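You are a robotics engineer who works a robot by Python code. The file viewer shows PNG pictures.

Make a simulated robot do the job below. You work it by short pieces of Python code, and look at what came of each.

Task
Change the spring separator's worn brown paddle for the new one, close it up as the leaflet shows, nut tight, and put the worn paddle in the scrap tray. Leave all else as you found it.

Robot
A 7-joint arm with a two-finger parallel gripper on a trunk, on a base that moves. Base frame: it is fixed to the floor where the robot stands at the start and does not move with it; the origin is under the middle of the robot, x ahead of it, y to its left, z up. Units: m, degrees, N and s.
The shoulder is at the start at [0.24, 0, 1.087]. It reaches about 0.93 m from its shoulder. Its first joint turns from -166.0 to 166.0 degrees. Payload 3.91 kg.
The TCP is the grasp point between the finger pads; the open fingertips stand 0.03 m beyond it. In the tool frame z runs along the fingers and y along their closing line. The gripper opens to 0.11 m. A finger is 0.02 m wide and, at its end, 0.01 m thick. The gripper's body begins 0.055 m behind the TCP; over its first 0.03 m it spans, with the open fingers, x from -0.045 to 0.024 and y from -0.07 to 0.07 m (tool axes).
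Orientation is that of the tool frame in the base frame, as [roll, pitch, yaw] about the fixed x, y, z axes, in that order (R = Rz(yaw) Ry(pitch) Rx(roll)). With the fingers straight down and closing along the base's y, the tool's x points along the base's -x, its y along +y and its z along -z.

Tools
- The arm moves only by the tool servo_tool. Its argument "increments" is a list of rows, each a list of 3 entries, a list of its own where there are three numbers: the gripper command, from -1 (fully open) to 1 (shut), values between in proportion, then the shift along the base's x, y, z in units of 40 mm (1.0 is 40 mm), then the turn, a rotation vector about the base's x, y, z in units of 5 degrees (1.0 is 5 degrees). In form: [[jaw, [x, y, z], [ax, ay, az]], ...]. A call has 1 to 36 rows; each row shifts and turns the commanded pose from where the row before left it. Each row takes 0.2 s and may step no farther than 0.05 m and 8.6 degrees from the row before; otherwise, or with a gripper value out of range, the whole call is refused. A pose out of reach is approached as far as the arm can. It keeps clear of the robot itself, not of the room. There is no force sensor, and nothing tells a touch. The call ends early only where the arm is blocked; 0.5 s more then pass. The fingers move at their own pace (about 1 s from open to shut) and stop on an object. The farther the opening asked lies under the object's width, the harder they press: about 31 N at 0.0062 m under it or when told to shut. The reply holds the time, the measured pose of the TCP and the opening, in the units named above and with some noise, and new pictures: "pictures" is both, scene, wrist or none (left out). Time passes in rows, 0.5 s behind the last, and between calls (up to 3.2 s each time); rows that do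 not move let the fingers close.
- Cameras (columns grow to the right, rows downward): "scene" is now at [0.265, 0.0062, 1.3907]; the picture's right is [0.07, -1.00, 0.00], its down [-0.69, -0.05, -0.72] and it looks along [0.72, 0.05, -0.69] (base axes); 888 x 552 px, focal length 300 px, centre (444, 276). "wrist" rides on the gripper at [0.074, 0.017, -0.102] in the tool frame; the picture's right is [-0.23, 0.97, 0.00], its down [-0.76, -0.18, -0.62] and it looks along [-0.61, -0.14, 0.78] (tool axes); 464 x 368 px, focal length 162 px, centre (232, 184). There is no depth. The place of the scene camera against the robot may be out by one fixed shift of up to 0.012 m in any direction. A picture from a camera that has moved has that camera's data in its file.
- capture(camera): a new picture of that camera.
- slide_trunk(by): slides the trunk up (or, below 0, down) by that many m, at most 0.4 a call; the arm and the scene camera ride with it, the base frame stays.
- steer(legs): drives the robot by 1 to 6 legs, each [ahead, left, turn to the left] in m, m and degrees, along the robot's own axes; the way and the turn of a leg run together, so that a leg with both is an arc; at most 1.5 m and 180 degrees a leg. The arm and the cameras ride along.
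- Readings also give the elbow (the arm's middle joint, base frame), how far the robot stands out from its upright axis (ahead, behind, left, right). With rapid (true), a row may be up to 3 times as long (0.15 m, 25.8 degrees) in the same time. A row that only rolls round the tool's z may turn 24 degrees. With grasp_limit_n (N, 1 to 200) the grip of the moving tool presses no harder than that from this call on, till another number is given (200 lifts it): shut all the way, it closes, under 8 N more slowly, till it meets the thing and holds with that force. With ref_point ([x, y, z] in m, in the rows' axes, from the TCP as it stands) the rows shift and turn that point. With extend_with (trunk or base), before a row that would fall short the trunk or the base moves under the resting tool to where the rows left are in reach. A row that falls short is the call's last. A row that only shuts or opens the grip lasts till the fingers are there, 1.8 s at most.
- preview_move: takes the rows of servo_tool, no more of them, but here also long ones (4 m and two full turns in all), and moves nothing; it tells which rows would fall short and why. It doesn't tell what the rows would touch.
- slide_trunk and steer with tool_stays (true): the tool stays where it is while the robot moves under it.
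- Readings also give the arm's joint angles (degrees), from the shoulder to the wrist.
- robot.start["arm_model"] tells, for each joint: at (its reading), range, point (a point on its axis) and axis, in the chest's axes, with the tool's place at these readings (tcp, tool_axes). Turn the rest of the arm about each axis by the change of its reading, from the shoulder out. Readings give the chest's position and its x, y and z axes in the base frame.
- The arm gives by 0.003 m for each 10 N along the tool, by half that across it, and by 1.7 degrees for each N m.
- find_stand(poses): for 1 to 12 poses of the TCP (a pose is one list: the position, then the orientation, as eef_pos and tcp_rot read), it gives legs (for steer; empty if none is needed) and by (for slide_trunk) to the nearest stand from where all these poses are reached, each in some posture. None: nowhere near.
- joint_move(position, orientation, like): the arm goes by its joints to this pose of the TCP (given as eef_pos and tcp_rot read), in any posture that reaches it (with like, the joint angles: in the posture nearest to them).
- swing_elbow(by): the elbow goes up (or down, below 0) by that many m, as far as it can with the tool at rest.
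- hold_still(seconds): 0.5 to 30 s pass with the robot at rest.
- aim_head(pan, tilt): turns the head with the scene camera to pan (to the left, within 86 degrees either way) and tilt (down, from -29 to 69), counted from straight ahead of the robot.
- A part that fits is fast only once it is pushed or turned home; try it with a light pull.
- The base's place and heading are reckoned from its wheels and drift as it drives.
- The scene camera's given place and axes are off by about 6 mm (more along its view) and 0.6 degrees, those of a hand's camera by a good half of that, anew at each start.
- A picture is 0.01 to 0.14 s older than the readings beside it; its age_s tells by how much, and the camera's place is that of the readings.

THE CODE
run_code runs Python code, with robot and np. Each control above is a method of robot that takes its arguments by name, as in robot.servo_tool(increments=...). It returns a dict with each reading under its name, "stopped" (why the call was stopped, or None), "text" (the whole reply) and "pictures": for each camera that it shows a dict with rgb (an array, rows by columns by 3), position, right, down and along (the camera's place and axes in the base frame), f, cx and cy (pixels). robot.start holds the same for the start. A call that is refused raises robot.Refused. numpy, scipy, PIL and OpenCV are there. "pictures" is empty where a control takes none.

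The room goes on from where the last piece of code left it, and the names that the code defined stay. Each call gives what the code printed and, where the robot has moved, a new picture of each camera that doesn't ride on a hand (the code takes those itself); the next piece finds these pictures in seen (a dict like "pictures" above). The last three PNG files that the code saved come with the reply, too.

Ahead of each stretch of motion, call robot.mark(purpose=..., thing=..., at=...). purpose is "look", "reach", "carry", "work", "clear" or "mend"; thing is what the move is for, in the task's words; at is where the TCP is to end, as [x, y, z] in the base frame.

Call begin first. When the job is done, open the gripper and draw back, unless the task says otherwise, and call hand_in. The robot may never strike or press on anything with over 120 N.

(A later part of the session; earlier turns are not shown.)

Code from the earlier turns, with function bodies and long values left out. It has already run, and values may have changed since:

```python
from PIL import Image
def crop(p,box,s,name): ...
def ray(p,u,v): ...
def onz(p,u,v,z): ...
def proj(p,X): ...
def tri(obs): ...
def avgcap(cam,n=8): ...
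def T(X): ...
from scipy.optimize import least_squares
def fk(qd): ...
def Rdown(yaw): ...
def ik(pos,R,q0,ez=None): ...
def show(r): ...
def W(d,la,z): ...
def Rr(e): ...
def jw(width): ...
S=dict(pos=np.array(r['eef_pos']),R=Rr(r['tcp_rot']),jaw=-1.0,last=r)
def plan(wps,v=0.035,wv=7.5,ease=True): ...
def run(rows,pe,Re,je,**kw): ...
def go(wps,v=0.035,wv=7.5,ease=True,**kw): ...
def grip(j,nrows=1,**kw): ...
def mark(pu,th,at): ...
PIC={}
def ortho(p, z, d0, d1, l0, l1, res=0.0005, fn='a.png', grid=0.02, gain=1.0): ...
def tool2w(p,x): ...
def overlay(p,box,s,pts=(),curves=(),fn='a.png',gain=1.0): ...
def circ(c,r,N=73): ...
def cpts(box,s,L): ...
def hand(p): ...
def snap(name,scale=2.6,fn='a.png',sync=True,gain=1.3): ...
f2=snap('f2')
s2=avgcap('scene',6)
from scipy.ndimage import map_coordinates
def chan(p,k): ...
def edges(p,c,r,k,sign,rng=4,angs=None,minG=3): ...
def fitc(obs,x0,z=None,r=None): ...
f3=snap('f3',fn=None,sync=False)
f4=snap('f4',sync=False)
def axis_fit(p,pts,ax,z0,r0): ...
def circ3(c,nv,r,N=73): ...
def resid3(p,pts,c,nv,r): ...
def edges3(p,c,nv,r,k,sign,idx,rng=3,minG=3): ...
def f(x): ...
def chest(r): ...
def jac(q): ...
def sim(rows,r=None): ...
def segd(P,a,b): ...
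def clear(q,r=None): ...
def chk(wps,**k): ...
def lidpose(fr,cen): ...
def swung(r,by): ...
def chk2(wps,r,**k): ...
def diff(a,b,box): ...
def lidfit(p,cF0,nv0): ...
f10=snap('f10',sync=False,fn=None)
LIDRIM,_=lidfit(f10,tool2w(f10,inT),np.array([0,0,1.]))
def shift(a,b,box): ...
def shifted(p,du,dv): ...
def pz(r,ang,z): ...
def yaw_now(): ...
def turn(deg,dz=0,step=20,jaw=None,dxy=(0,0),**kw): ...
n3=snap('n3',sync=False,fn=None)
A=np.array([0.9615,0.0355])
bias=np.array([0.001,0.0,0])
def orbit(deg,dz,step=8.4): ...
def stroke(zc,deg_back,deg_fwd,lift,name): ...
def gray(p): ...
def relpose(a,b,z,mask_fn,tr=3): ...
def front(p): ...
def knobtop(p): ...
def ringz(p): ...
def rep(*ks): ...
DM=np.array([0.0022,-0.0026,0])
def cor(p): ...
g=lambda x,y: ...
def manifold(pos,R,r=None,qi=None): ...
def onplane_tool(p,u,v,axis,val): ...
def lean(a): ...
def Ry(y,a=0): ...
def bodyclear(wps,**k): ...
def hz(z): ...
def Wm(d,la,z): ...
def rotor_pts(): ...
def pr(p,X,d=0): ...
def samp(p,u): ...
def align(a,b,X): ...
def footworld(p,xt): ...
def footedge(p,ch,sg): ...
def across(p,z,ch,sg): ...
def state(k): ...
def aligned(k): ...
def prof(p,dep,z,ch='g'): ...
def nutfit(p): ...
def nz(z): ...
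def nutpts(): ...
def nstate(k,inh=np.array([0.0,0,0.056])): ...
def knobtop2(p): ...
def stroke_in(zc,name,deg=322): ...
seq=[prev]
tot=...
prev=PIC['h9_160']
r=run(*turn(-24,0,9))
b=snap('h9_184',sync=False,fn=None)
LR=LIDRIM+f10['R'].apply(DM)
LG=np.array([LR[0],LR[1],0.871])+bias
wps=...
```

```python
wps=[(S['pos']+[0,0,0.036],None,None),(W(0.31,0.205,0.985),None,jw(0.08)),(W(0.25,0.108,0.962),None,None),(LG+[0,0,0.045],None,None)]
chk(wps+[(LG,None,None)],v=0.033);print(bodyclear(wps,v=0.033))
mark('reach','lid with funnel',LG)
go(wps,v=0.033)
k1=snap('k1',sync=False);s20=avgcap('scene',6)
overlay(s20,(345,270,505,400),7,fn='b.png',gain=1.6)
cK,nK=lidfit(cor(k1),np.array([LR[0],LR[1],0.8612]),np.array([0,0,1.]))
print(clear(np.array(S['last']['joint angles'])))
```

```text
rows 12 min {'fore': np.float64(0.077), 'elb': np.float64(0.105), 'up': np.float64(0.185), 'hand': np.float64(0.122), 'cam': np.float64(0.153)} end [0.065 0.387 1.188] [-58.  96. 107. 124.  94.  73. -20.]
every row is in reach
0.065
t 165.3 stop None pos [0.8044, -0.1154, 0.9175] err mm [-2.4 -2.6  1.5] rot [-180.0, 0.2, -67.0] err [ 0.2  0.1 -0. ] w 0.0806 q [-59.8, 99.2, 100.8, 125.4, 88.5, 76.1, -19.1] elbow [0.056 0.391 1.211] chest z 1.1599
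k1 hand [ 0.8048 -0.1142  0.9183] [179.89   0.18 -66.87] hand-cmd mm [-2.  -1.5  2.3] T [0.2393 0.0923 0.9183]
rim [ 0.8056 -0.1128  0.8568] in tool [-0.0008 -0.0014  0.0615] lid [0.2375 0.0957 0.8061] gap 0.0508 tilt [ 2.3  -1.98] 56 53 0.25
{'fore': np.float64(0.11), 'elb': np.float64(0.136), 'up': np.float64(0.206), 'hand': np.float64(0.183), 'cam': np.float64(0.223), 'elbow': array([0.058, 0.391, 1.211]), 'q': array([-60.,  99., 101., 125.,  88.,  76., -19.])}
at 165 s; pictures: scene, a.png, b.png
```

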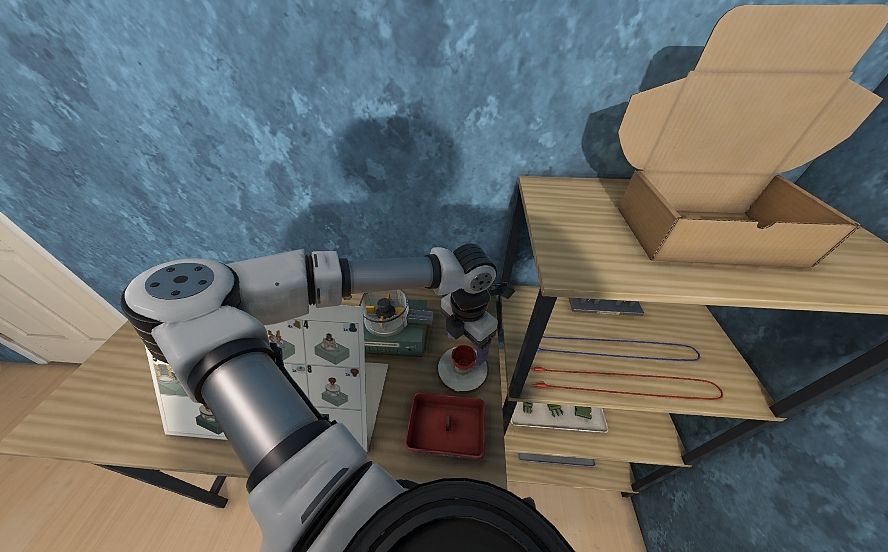

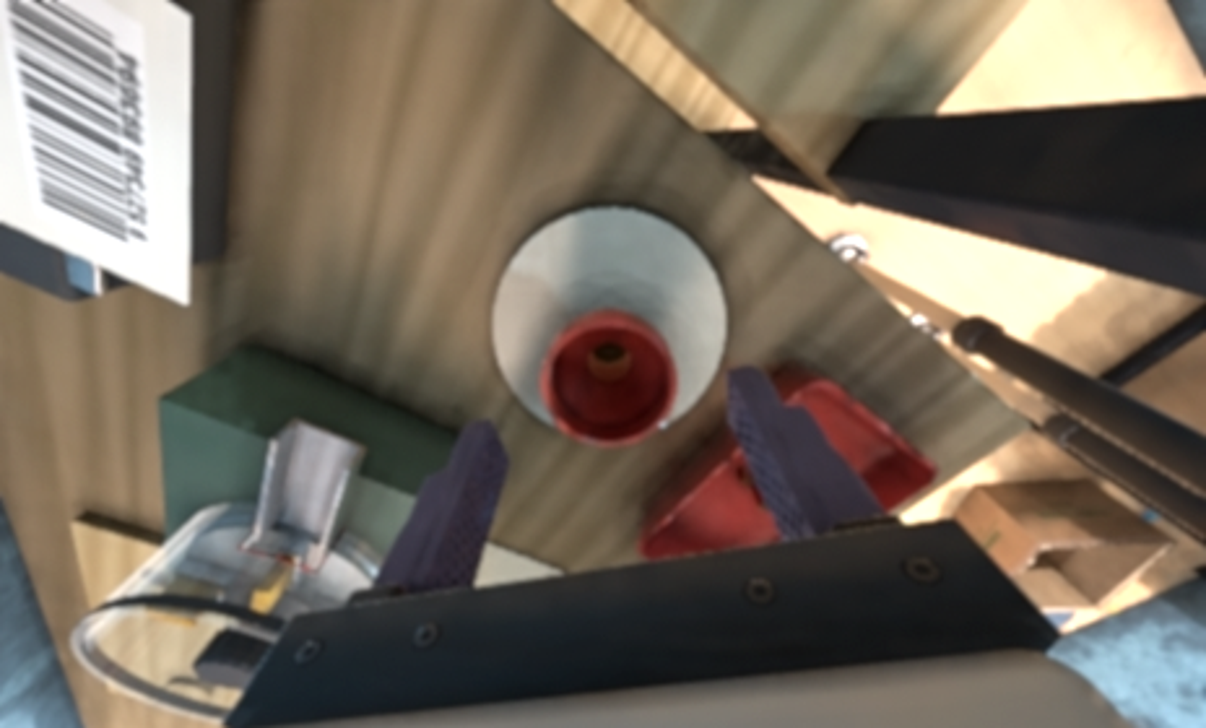

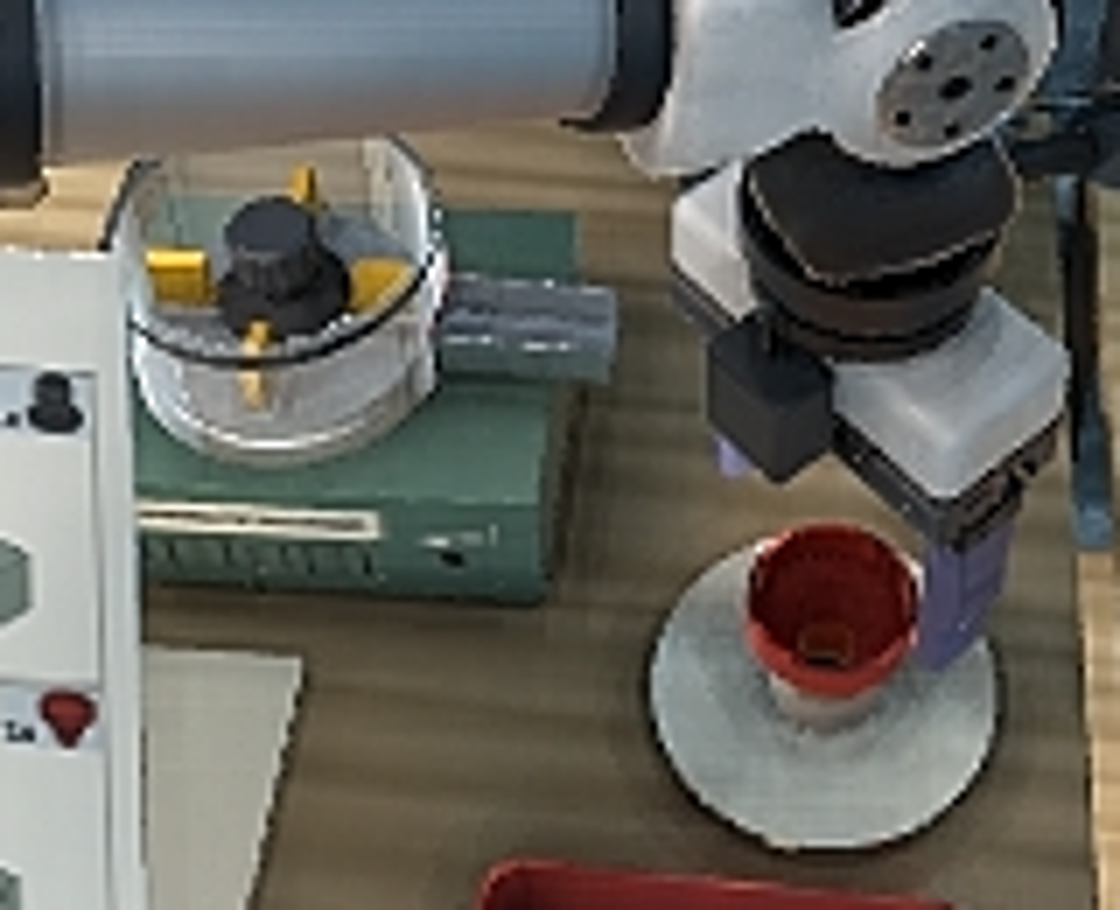

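```python
tg=S['pos']+k1['R'].apply([0.0,-0.0012,0]);tg[2]=0.8685
go([(tg,None,jw(0.07))],v=0.02)
k2=snap('k2',sync=False,fn=None)
def lidcirc(p,rim0):
    c=cor(p);a0=np.degrees(np.arctan2(*p['R'].apply([1,0.22,0])[[1,0]]))
    ea=edges(c,rim0,0.0277,'redn',-1,angs=a0+np.arange(115,246,5),rng=5)+edges(c,rim0,0.0277,'redn',-1,angs=a0+np.r_[80:112:5,250:280:5],rng=3)
    l0=rim0-[0,0,0.052];el=edges(c,l0,0.0594,'g',-1,angs=a0+np.r_[25:100:4,-100:-25:4],rng=5,minG=4)
    xa,e1_=fitc([(c,ea)],[*rim0,0.0275],r=0.0275);xb,e2_=fitc([(c,el)],[*l0,0.0594],r=0.0594)
    ta,tb=[p['R'].inv().apply(x[:3]-p['tcp']) for x in (xa,xb)]
    print('rim in tool',ta,len(ea),e1_,'lid in tool',tb,len(el),e2_,'gap',(tb[2]-ta[2]).round(4),'lid world',xb[:3],'rim z',xa[2].round(4));return xa[:3],xb[:3],ta,tb
for pp in (f2,f3,f4):lidcirc(pp,tool2w(pp,[0.003,0,0.0105]))
lidcirc(k2,tool2w(k2,[0,0,0.0095]))
Image.fromarray(np.hstack([overlay(x,(165,65,305,205),4.6,fn=None,gain=1.2) for x in (f2,k2)])).save('a.png')
print(clear(np.array(S['last']['joint angles'])))
```

```text
t 166.5 stop None pos [0.8083, -0.1134, 0.8694] err mm [ 0.4 -1.1  0.9] rot [-180.0, 0.2, -67.0] err [ 0.2  0.1 -0. ] w 0.0703 q [-58.4, 95.7, 107.0, 123.6, 94.6, 72.9, -19.6] elbow [0.066 0.388 1.183] chest z 1.1598
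k2 hand [ 0.8077 -0.113   0.8699] [179.85   0.25 -66.93] hand-cmd mm [-0.1 -0.7  1.4] T [0.2415 0.0946 0.8699]
rim in tool [ 0.0046 -0.0014  0.0101] 36 0.17 lid in tool [ 0.0034 -0.0016  0.0615] 35 0.07 gap 0.0514 lid world [0.9623 0.0349 0.9266] rim z 0.978
rim in tool [ 0.0038 -0.0011  0.0108] 40 0.22 lid in tool [ 0.0033 -0.0011  0.0613] 38 0.08 gap 0.0506 lid world [0.9611 0.0333 0.9269] rim z 0.9775
rim in tool [ 0.0043 -0.0013  0.0105] 40 0.71 lid in tool [ 0.0032 -0.0012  0.0619] 37 0.1 gap 0.0514 lid world [0.9601 0.032  0.9715] rim z 1.0229
rim in tool [-0.0009  0.0009  0.0094] 39 0.45 lid in tool [-0.0046  0.0013  0.0621] 26 0.06 gap 0.0528 lid world [ 0.8044 -0.1091  0.8078] rim z 0.8605
{'fore': np.float64(0.074), 'elb': np.float64(0.103), 'up': np.float64(0.183), 'hand': np.float64(0.182), 'cam': np.float64(0.224), 'elbow': array([0.065, 0.388, 1.185]), 'q': array([-58.,  96., 107., 124.,  95.,  73., -20.])}
at 167 s; pictures: scene, a.png
```

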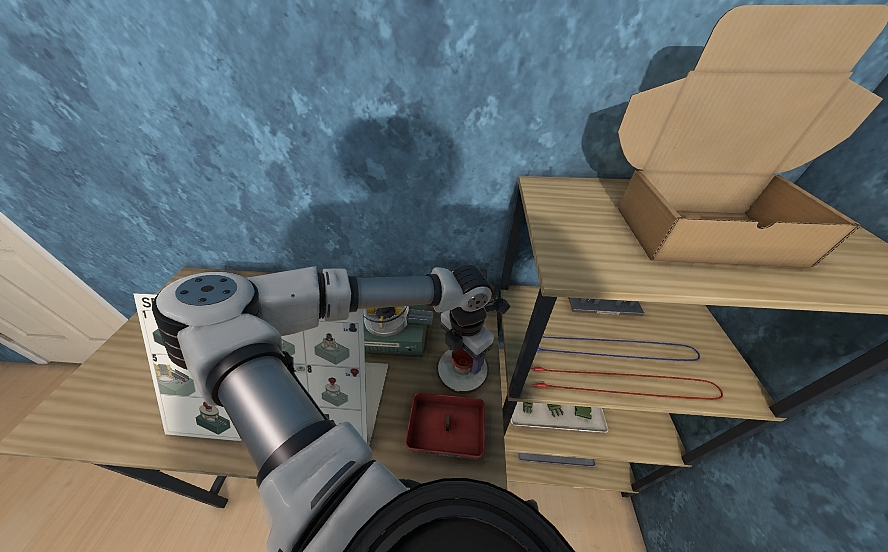

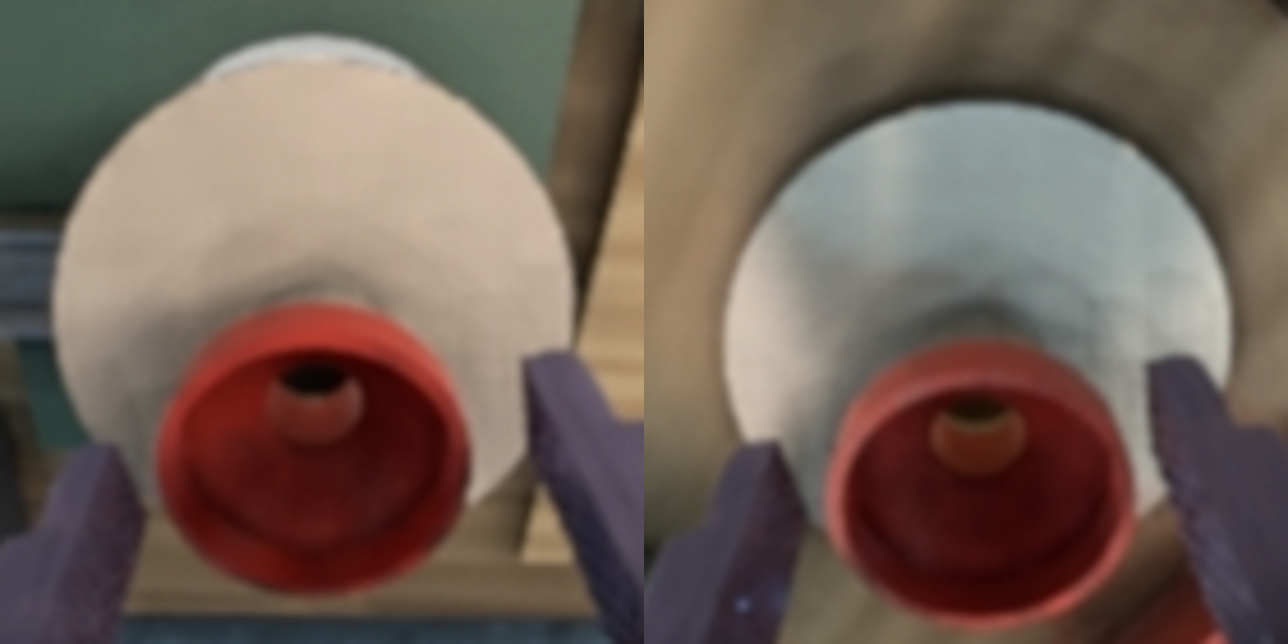

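```python
def model(p,c,gap=0.0514,tilt=(0,0)):
    up_=np.array([tilt[0],tilt[1],1.]);up_/=np.linalg.norm(up_)
    return [circ3(c,up_,0.0594),circ3(c+up_*gap,up_,0.0278),circ3(c+up_*(gap-0.011),up_,0.0278),circ3(c+up_*gap,up_,0.0245),circ3(c+up_*(gap-0.031),up_,0.0103)]
c2_=cor(f2);ck=cor(k2)
a0=-67+13
el=edges(ck,np.array([0.8044,-0.1091,0.8078]),0.0594,'g',-1,angs=a0+np.arange(-100,100,4),rng=4,minG=4)
print(fitc([(ck,el)],[0.8044,-0.1091,0.8078,0.0594],r=0.0594),fitc([(ck,el)],[0.8044,-0.1091,0.8078,0.0594],z=0.8055))
cl_=fitc([(ck,el)],[0.8044,-0.1091,0.8078,0.0594],r=0.0594)[0][:3]
Image.fromarray(np.hstack([overlay(c2_,(165,65,305,205),5.5,[],model(c2_,np.array([0.9623,0.0349,0.9266])),None,1.3),overlay(ck,(165,70,305,210),5.5,[],model(ck,cl_),None,1.3)])).save('a.png')
```

```text
(array([ 0.8045, -0.1091,  0.8076,  0.0594]), np.float64(0.06)) (array([ 0.8042, -0.1081,  0.8055,  0.0602]), np.float64(0.06))
at 167 s; pictures: a.png
```

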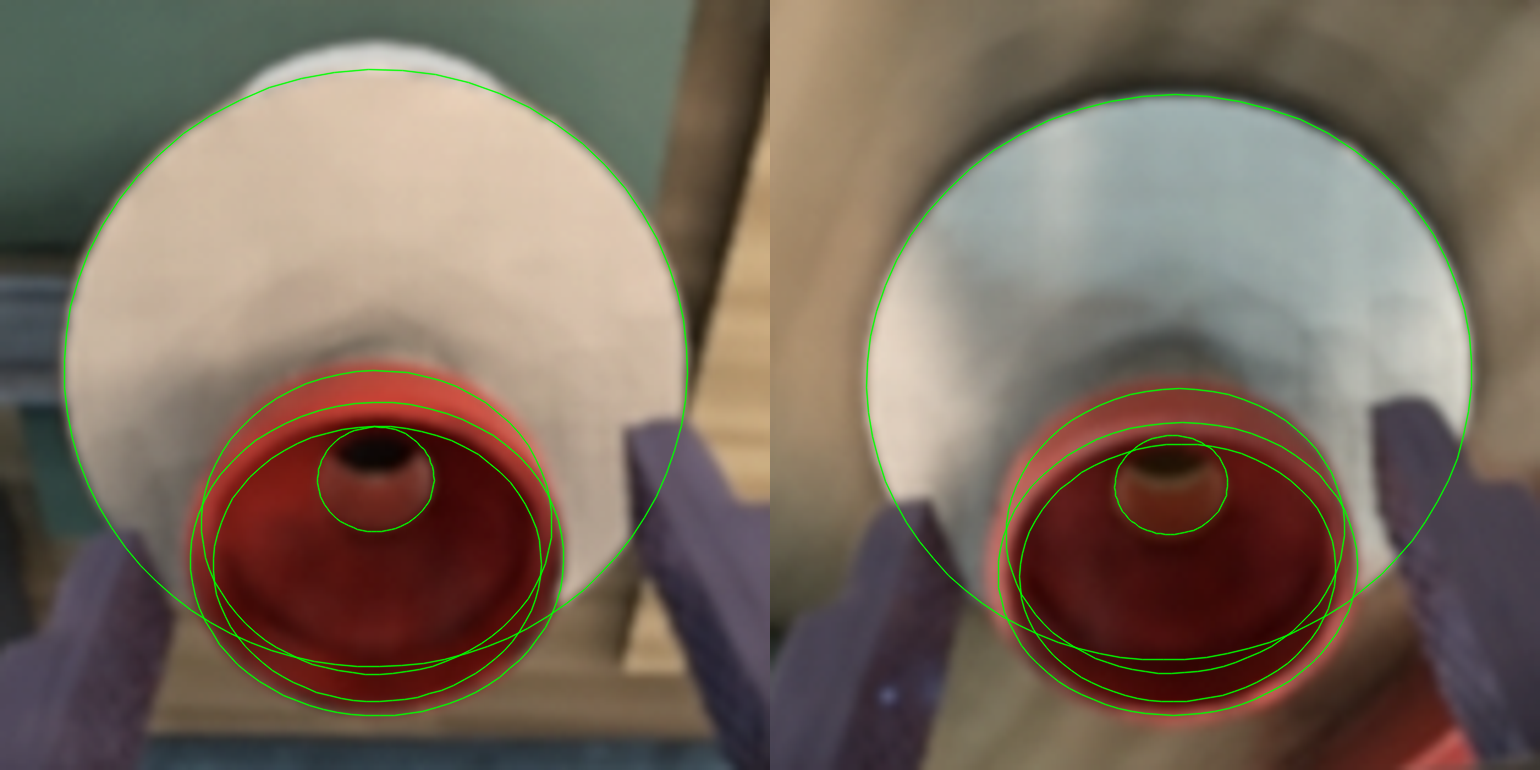

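```python
go([(S['pos']+k2['R'].apply([-0.0035,0.0014,0])*[1,1,0],None,jw(0.063))],v=0.01)
grip(1)
k3=snap('k3',sync=False,fn=None);lidcirc(k3,tool2w(k3,[0,0,0.0095]))
mark('work','funnel',S['pos']-[0,0,0.003])
go([(S['pos']-[0,0,0.007],None,None)],v=0.004)
k4=snap('k4',sync=False,fn=None);lidcirc(k4,tool2w(k4,[0,0,0.0095]))
Image.fromarray(np.hstack([overlay(x,(165,65,305,205),4.6,fn=None,gain=1.2) for x in (k3,k4)])).save('a.png')
```

```text
t 167.2 stop None pos [0.804, -0.1114, 0.8686] err mm [-1.2 -1.8  0.1] rot [-180.0, 0.2, -67.0] err [ 0.2  0.1 -0. ] w 0.0634 q [-58.9, 95.8, 107.1, 124.2, 94.8, 72.8, -19.7] elbow [0.063 0.39  1.188] chest z 1.1598
t 168.3 stop None pos [0.8037, -0.1109, 0.8689] err mm [-1.5 -1.3  0.4] rot [-180.0, 0.2, -67.0] err [ 0.2  0.1 -0. ] w 0.0547 q [-58.9, 95.8, 107.2, 124.3, 94.9, 72.8, -19.9] elbow [0.061 0.392 1.185] chest z 1.1598
k3 hand [ 0.8036 -0.1103  0.8697] [-179.97    0.3   -66.94] hand-cmd mm [-1.6 -0.7  1.2] T [0.2367 0.0955 0.8697]
rim in tool [ 0.002  -0.0012  0.0104] 35 0.29 lid in tool [-0.0006 -0.0008  0.0619] 38 0.06 gap 0.0515 lid world [ 0.804  -0.1092  0.8078] rim z 0.8593
t 169.1 stop None pos [0.8033, -0.1106, 0.8678] err mm [-1.9 -1.   6.3] rot [-179.9, 0.0, -67.0] err [ 0.  -0.1 -0. ] w 0.0547 q [-58.9, 95.6, 107.5, 124.2, 95.3, 72.5, -20.0] elbow [0.062 0.388 1.184] chest z 1.1595
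k4 hand [ 0.8029 -0.1113  0.8675] [-179.98    0.09  -67.03] hand-cmd mm [-2.3 -1.6  6. ] T [0.2364 0.0944 0.8675]
rim in tool [-0.004  -0.0022  0.017 ] 34 0.18 lid in tool [-0.0006 -0.0008  0.0606] 38 0.08 gap 0.0436 lid world [ 0.8034 -0.1103  0.8069] rim z 0.8506
at 169 s; pictures: scene, a.png
```

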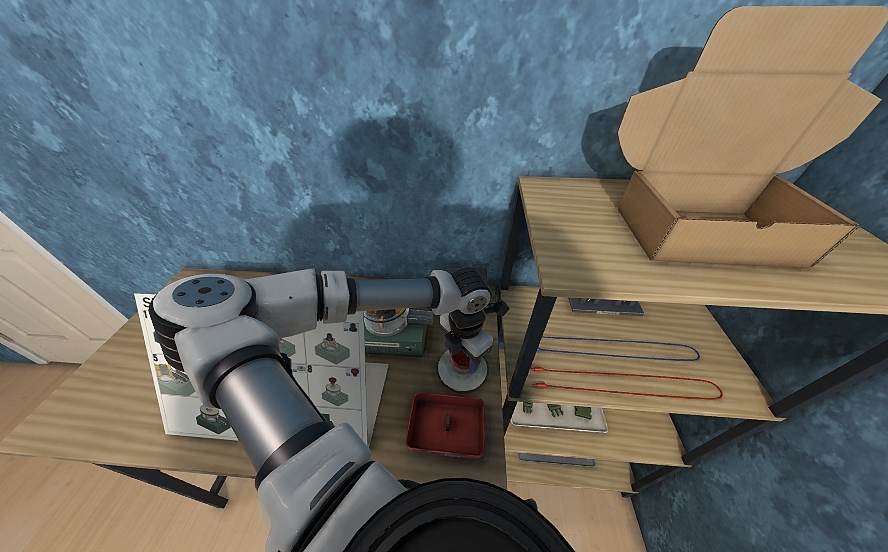

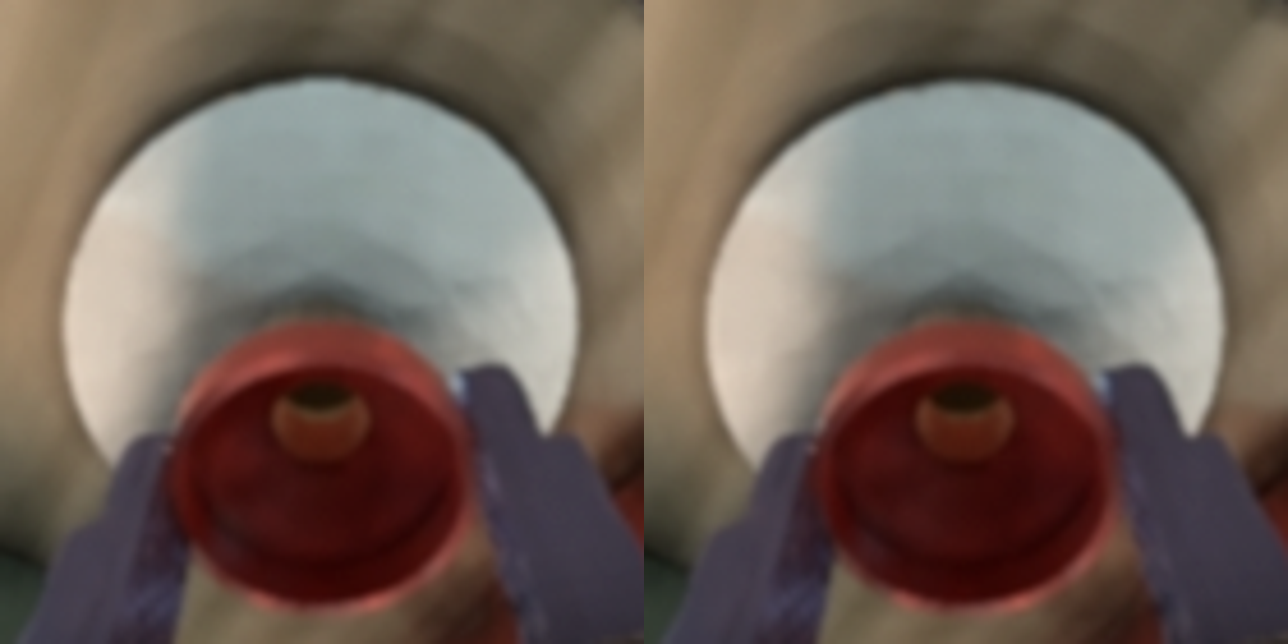

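```python
def subshift(a,b,box):
    ga,gb=a['rgb'].astype(float),b['rgb'].astype(float);yy,xx=np.mgrid[box[1]:box[3],box[0]:box[2]]
    def f(x): return np.concatenate([(map_coordinates(gb[...,k],[yy+x[1],xx+x[0]],order=3)*x[2]+x[3]-ga[yy,xx,k]).ravel() for k in range(3)])
    return least_squares(f,[0.01,0.01,1,0],loss='soft_l1',f_scale=4,diff_step=None).x[:2].round(2)
print('funnel',subshift(k3,k4,(215,136,255,170)),'lid edge',subshift(k3,k4,(205,78,265,98)))
mark('carry','lid with funnel',[*A,0.988])
go([(S['pos']+[0,0,0.022],None,None)],v=0.01)
k5=snap('k5',sync=False,fn=None);_,_,ta,tb=lidcirc(k5,tool2w(k5,[0,0,0.0095]))
print('funnel',subshift(k4,k5,(215,136,255,170)),'lid edge',subshift(k4,k5,(205,78,265,98)))
Image.fromarray(np.hstack([overlay(x,(165,65,305,205),4.6,fn=None,gain=1.2) for x in (f4,k5)])).save('a.png')
```

```text
funnel [-0.06  0.09] lid edge [0.31 0.31]
t 170.2 stop None pos [0.8052, -0.1106, 0.8846] err mm [ 0.  -1.   1.1] rot [180.0, 0.2, -67.0] err [ 0.2  0.1 -0. ] w 0.0547 q [-59.5, 97.1, 105.3, 124.9, 92.8, 73.6, -19.5] elbow [0.057 0.391 1.197] chest z 1.1594
k5 hand [ 0.8058 -0.1103  0.8847] [179.95   0.12 -66.97] hand-cmd mm [ 0.6 -0.6  1.2] T [0.2388 0.0964 0.8847]
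rim in tool [ 0.0044 -0.0003  0.0079] 37 0.41 lid in tool [-0.0006 -0.0009  0.0606] 38 0.1 gap 0.0526 lid world [ 0.8063 -0.1093  0.8242] rim z 0.8768
funnel [0.04 0.1 ] lid edge [-0.   -0.15]
at 170 s; pictures: scene, a.png
```

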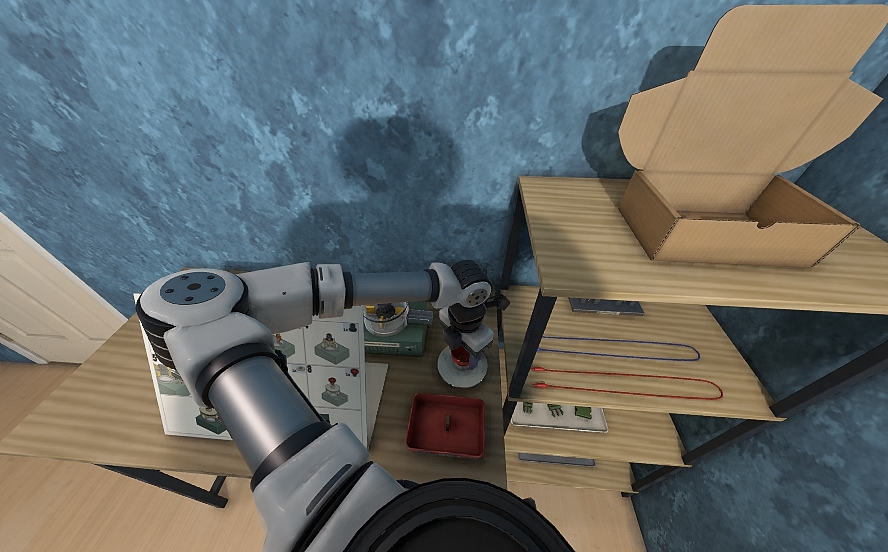

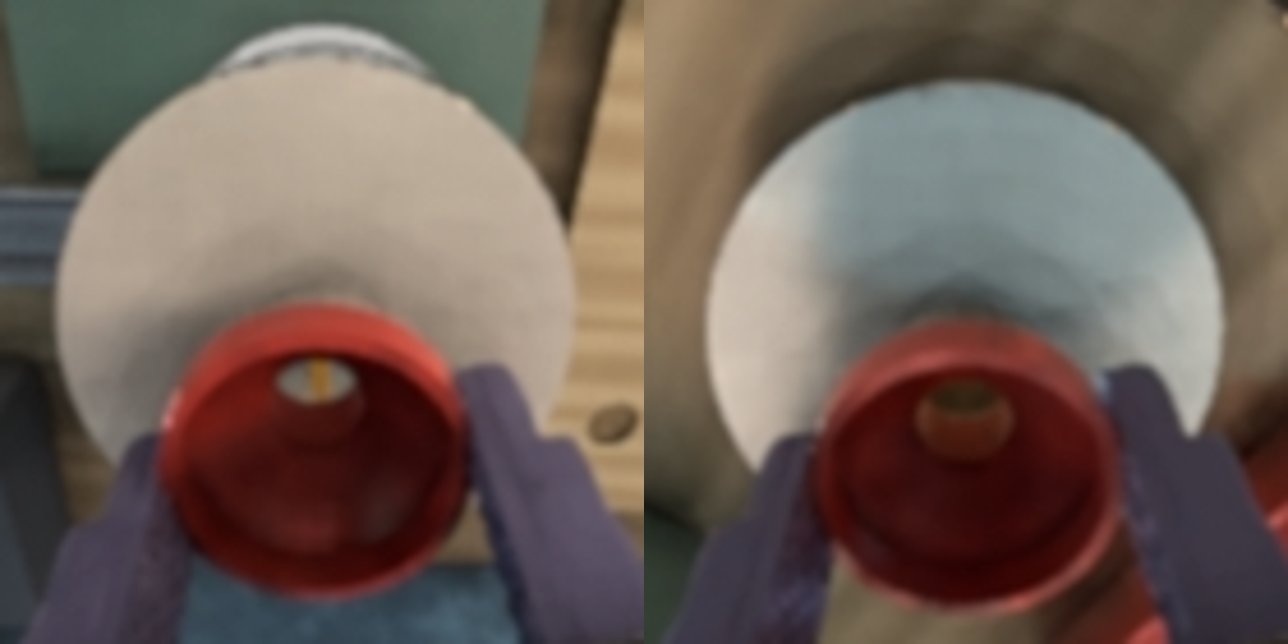

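```python
L0=np.array([*A,0])+bias+S['R'].apply([0.0006,0,0])*[1,1,0]
def lz(z): return np.array([L0[0],L0[1],z])
wps=[(W(0.243,0.10,0.95),None,None),(W(0.28,0.155,1.008),None,None),(W(0.324,0.265,1.018),None,None),(lz(0.999),None,None)]
chk(wps,v=0.026);print(bodyclear(wps,v=0.026))
go(wps,v=0.026)
k6=snap('k6',sync=False);_,lw,ta,tb=lidcirc(k6,tool2w(k6,[0,0,0.0095]))
s21=avgcap('scene',6);overlay(s21,(340,245,445,360),9,fn='b.png',gain=1.6)
Image.fromarray(np.hstack([ortho(cor(x),0.8615,0.24,0.42,0.15,0.38,0.00035,None,0.02,1.3) for x in (PIC['h9_184'],k6)])).save('c.png')
```

```text
rows 13 min {'fore': np.float64(0.086), 'elb': np.float64(0.115), 'up': np.float64(0.194), 'hand': np.float64(0.116), 'cam': np.float64(0.177)} end [-0.005  0.422  1.23 ] [-71. 102.  93.  99.  79.  85.  18.]
every row is in reach
0.066
t 173.3 stop None pos [0.9631, 0.034, 0.9986] err mm [ 0.4 -0.9 -0.4] rot [180.0, 0.2, -67.0] err [ 0.2  0.1 -0. ] w 0.0547 q [-70.9, 101.4, 93.1, 99.1, 79.2, 85.4, 17.9] elbow [-0.001  0.421  1.227] chest z 1.158
k6 hand [0.9632 0.0343 0.9989] [179.91   0.27 -66.99] hand-cmd mm [ 0.5 -0.6 -0.1] T [0.3309 0.2892 0.9989]
rim in tool [0.0043 0.0003 0.0084] 35 0.54 lid in tool [-0.0006 -0.0009  0.0608] 38 0.1 gap 0.0523 lid world [0.9636 0.0355 0.9381] rim z 0.9905
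at 173 s; pictures: scene, a.png, b.png, c.png
```

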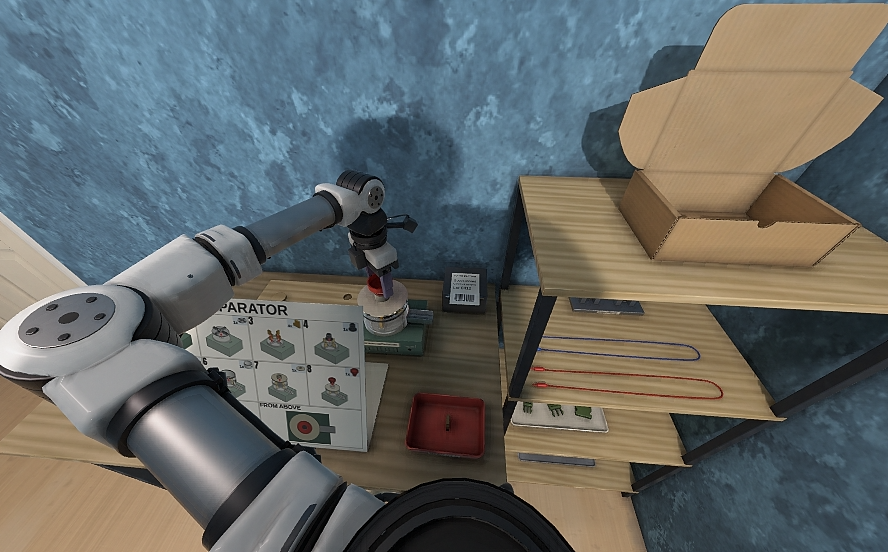

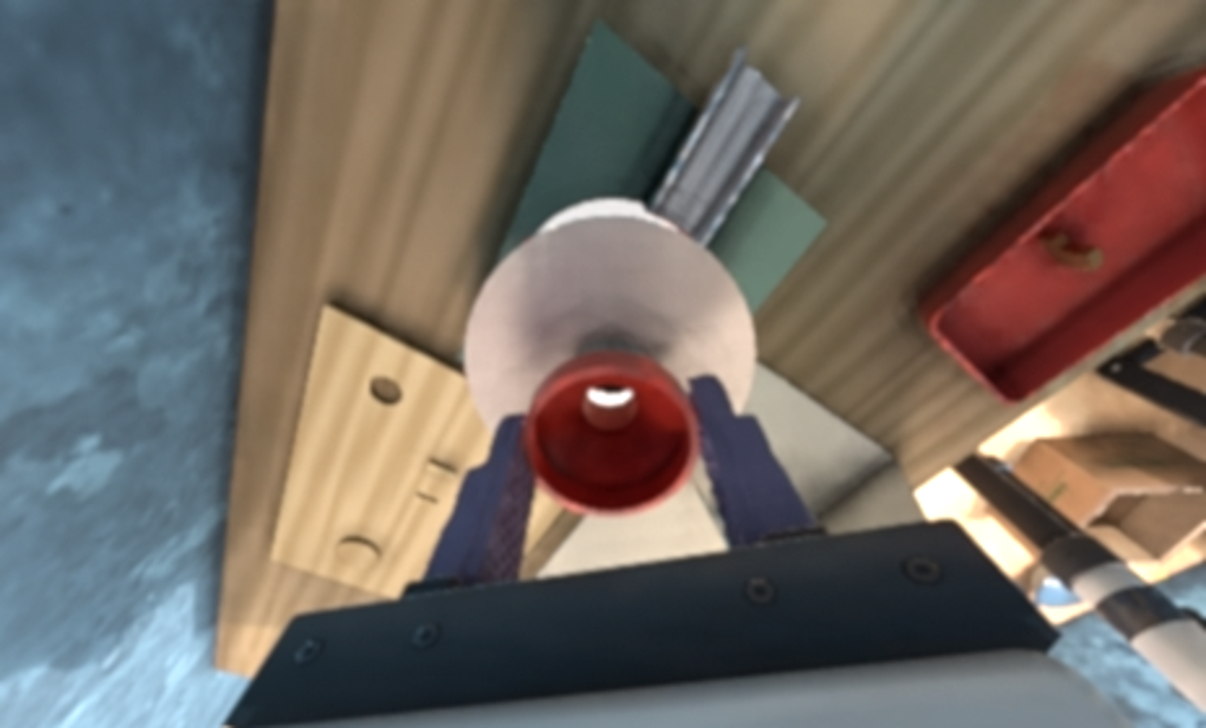

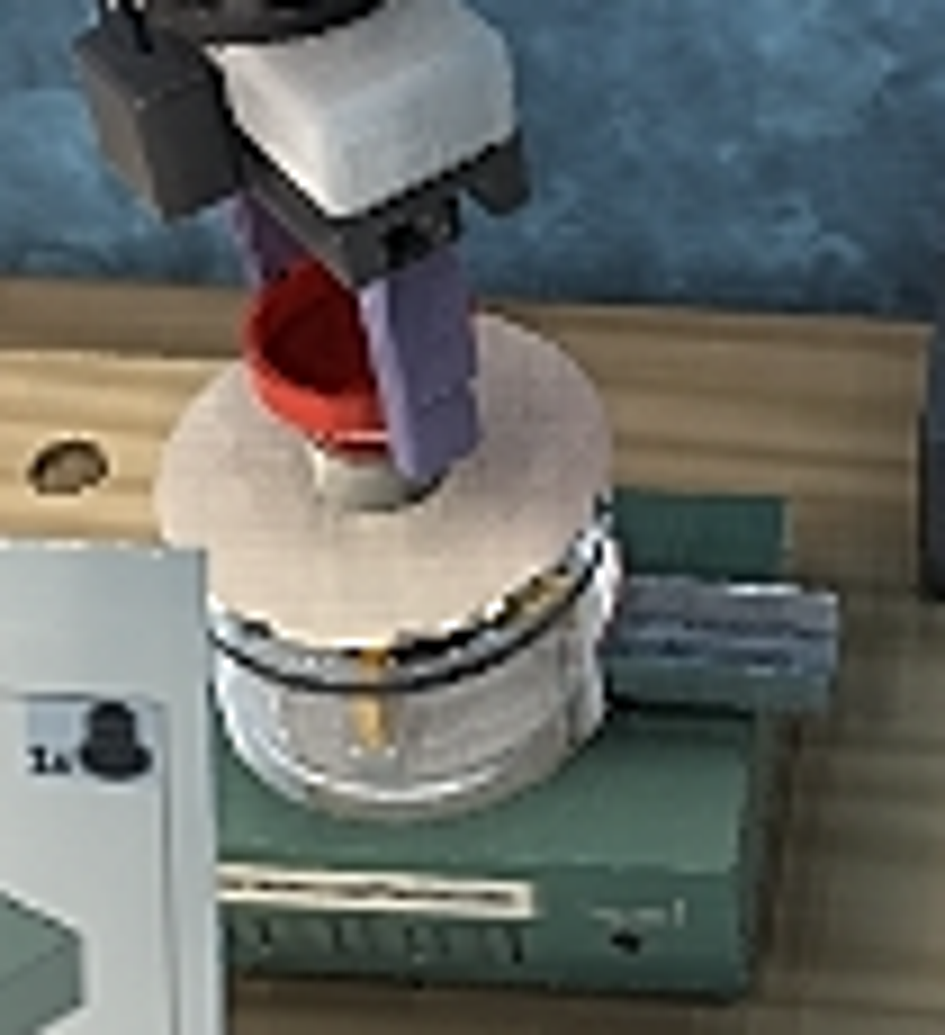

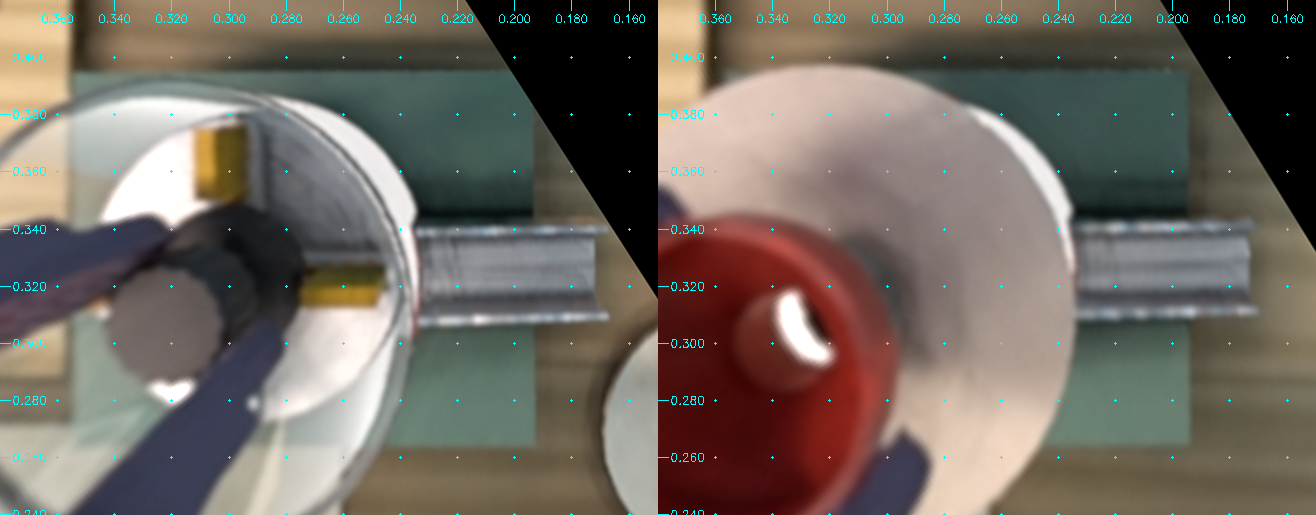

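```python
def basepts():
    out=[]
    a,b=np.mgrid[-0.005:0.005:0.0005,0:0.034:0.001];a=a.ravel();b=b.ravel()
    out+= [Wm(0.2645+a,0.194+b*0.9,0.8615),Wm(0.2645+b,0.194+a,0.8615),Wm(0.3955+a,0.194+0.008+b*1.5,0.8615),Wm(0.388-b,0.194+a,0.8615)]
    return np.vstack(out)
BP=basepts();bref=cor(PIC['h9_184'])
axis_ref=tool2w(bref,[0.0,-0.001,0.03]);print(axis_ref)
ex=edges(bref,np.array([*axis_ref[:2],0.9215]),0.0535,'g',-1,angs=-53+np.r_[55:100:3,-100:-55:3],rng=3.5,minG=5);print('ring',fitc([(bref,ex)],[*axis_ref[:2],0.9215,0.0535],r=0.0535))
def lstate(k):
    b=cor(PIC[k]);d=align(bref,b,BP);_,lw,ta,tb=lidcirc(PIC[k],tool2w(PIC[k],[0,0,0.0095]));e=lw+d-np.array([*axis_ref[:2],0.9267])
    print(k,'lid offset mm',(e*1000).round(2),'hand',b['tcp']+d,'cmd',b['cmd']);return e
er=lstate('k6')
```

```text
[0.9622 0.0343 0.908 ]
ring (array([0.9621, 0.0351, 0.9204, 0.0535]), np.float64(0.47))
rim in tool [0.0043 0.0003 0.0084] 35 0.54 lid in tool [-0.0006 -0.0009  0.0608] 38 0.1 gap 0.0523 lid world [0.9636 0.0355 0.9381] rim z 0.9905
k6 lid offset mm [ 0.9   0.07 11.99] hand [0.9627 0.0333 0.9995] cmd [0.9627 0.0349 0.999 ]
at 173 s; pictures: none, as the robot has not moved
```

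```python
mark('work','lid with funnel',lz(0.987))
p_=S['pos']-[0.0009,-0.0002,0]
go([(p_-[0,0,0.005],None,None),(p_-[0,0,0.0145],None,None)],v=0.004)
k7=snap('k7',sync=False,fn=None);er=lstate('k7')
s22=avgcap('scene',6)
Image.fromarray(np.hstack([overlay(x,(350,265,420,345),9,fn=None,gain=1.6) for x in (s2,s22)])).save('b.png')
```

```text
t 174.7 stop None pos [0.9604, 0.0335, 0.987] err mm [-1.4 -1.6  2.5] rot [-179.9, 0.0, -67.0] err [ 0.  -0.1 -0. ] w 0.0547 q [-71.1, 100.6, 94.0, 99.9, 80.2, 84.3, 17.4] elbow [-0.002  0.423  1.222] chest z 1.1581
k7 hand [0.9602 0.0344 0.9864] [179.96   0.1  -66.91] hand-cmd mm [-1.7 -0.8  1.9] T [0.3281 0.2882 0.9864]
rim in tool [0.0027 0.     0.0102] 36 0.4 lid in tool [-0.0006 -0.0009  0.0609] 38 0.1 gap 0.0507 lid world [0.9607 0.0354 0.9256] rim z 0.9762
k7 lid offset mm [-0.65 -0.5  -0.05] hand [0.961  0.0328 0.9875] cmd [0.9618 0.0351 0.9845]
at 175 s; pictures: scene, b.png
```

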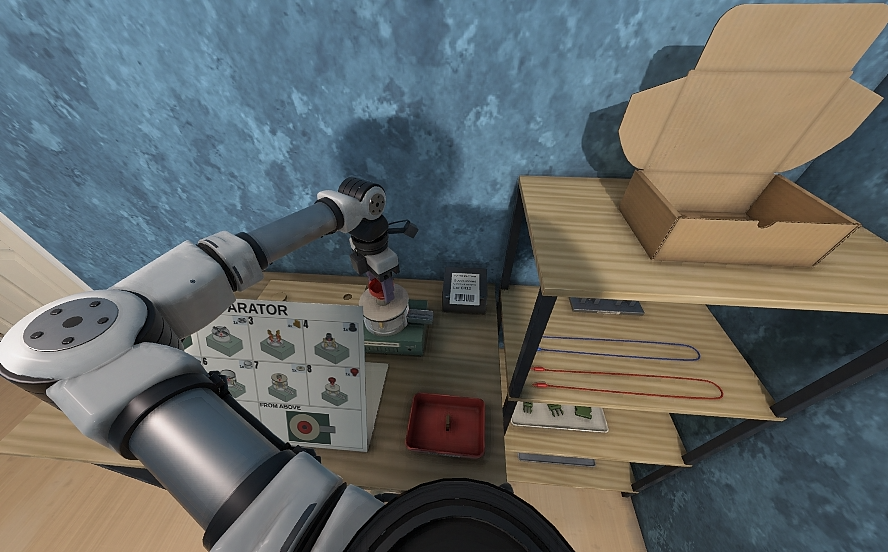

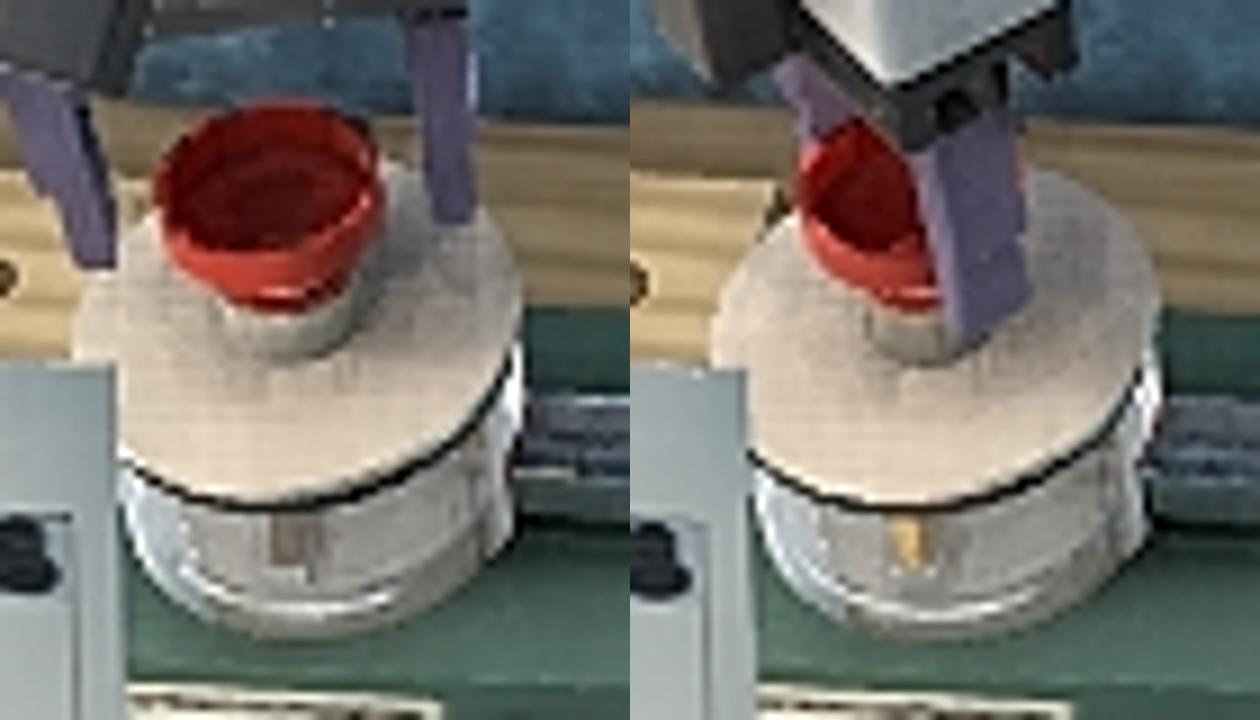

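```python
go([(S['pos']+[0.0007,0.0009,-0.0052],None,None)],v=0.003)
k8=snap('k8',sync=False,fn=None);er=lstate('k8')
s23=avgcap('scene',6)
Image.fromarray(np.hstack([overlay(x,(350,265,420,345),6.5,fn=None,gain=1.6) for x in (s2,s22,s23)])).save('b.png')
for x in (s22,s23):print('lid',subshift(s2,x,(364,312,400,326)),'base',subshift(s2,x,(368,338,430,356)),'drum',subshift(s2,x,(366,328,404,338)))
```

```text
t 175.5 stop None pos [0.9604, 0.0339, 0.9868] err mm [-2.1 -2.1  7.5] rot [-179.9, -0.2, -67.0] err [-0.1 -0.2  0. ] w 0.0547 q [-71.1, 100.4, 94.1, 99.7, 80.3, 84.1, 17.6] elbow [-0.005  0.423  1.221] chest z 1.1596
k8 hand [0.9593 0.0349 0.9872] [179.99  -0.23 -67.01] hand-cmd mm [-3.2 -1.2  7.9] T [0.3271 0.2883 0.9872]
rim in tool [ 0.0008 -0.0007  0.0125] 35 0.38 lid in tool [-0.0006 -0.0009  0.0607] 38 0.09 gap 0.0483 lid world [0.96   0.0355 0.9265] rim z 0.9747
k8 lid offset mm [-0.59 -0.21  0.06] hand [0.9609 0.0334 0.9875] cmd [0.9625 0.036  0.9793]
lid [0.61 0.32] base [0.   0.35] drum [0.39 0.36]
lid [0.67 0.34] base [-0.01  0.35] drum [0.36 0.39]
at 176 s; pictures: scene, b.png
```

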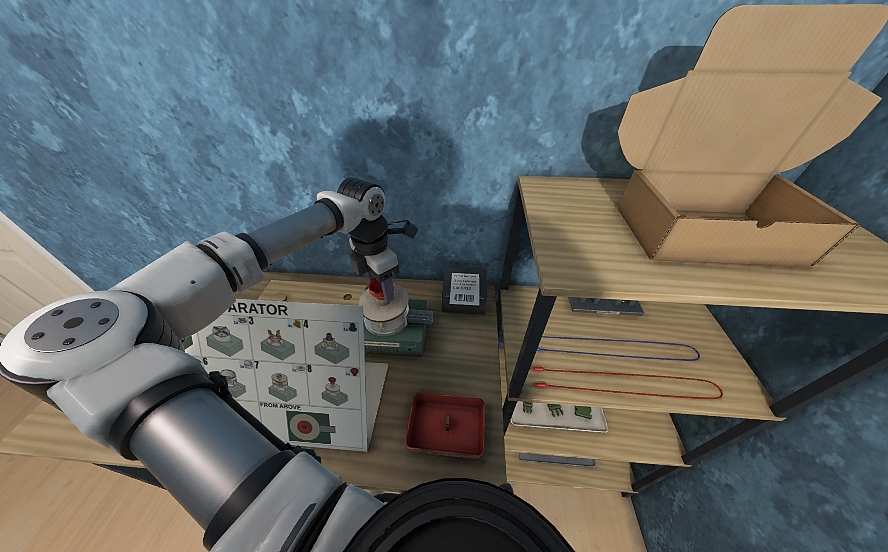

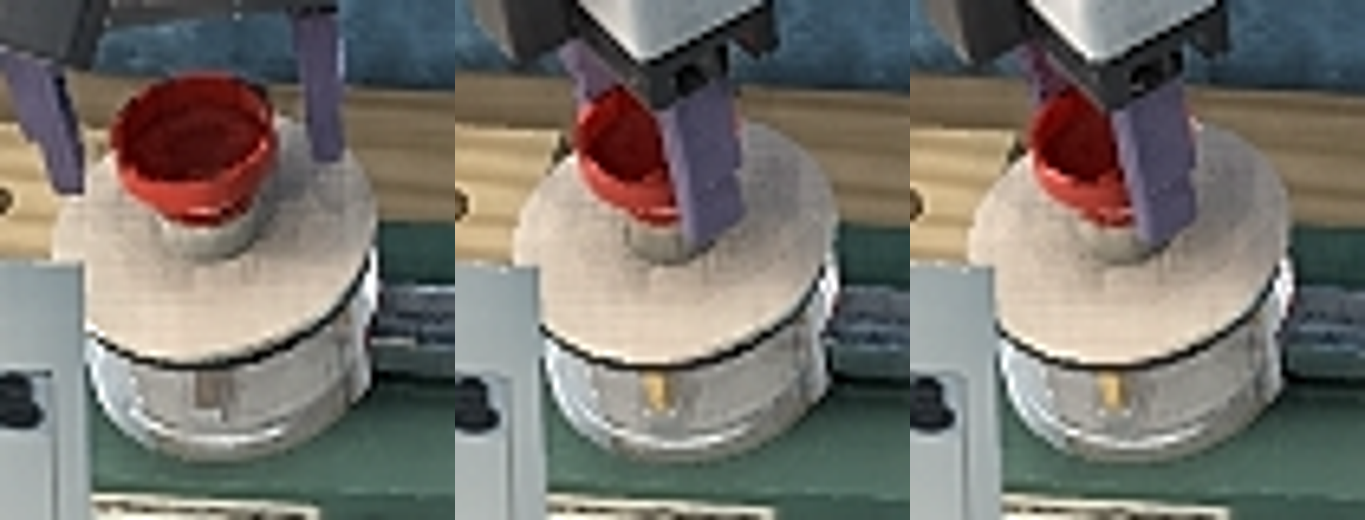

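```python
p_=S['pos'].copy();p_[2]=0.9892;p_[:2]-=[0.0003,0.0003]
go([(p_,None,None)],v=0.004)
k9=snap('k9',sync=False,fn=None);er=lstate('k9')
s24=avgcap('scene',6)
print('lid',subshift(s2,s24,(364,312,400,326)),'base',subshift(s2,s24,(368,338,430,356)),'drum',subshift(s2,s24,(366,328,404,338)))
print('funnel in hand',subshift(k8,k9,(215,136,255,170)),'lid edge',subshift(k8,k9,(180,92,205,120)))
```

```text
t 176.6 stop None pos [0.9609, 0.0341, 0.9895] err mm [-1.3 -1.6  0.3] rot [-179.9, 0.2, -67.1] err [ 0.2 -0.  -0.1] w 0.0547 q [-71.0, 100.9, 93.9, 99.6, 79.9, 84.7, 17.6] elbow [-0.004  0.422  1.223] chest z 1.1582
k9 hand [0.9608 0.0341 0.9892] [179.85   0.26 -67.04] hand-cmd mm [-1.5 -1.7 -0. ] T [0.3287 0.2881 0.9892]
rim in tool [-0.     -0.0009  0.0133] 35 0.38 lid in tool [-0.0004 -0.001   0.0607] 38 0.1 gap 0.0474 lid world [0.9613 0.035  0.9285] rim z 0.9759
k9 lid offset mm [ 0.04 -0.03  2.79] hand [0.9617 0.0333 0.9902] cmd [0.9622 0.0357 0.9892]
lid [ 0.53 -0.02] base [0.   0.33] drum [0.33 0.34]
funnel in hand [0.05 0.  ] lid edge [-0.15 -0.09]
at 177 s; pictures: scene
```

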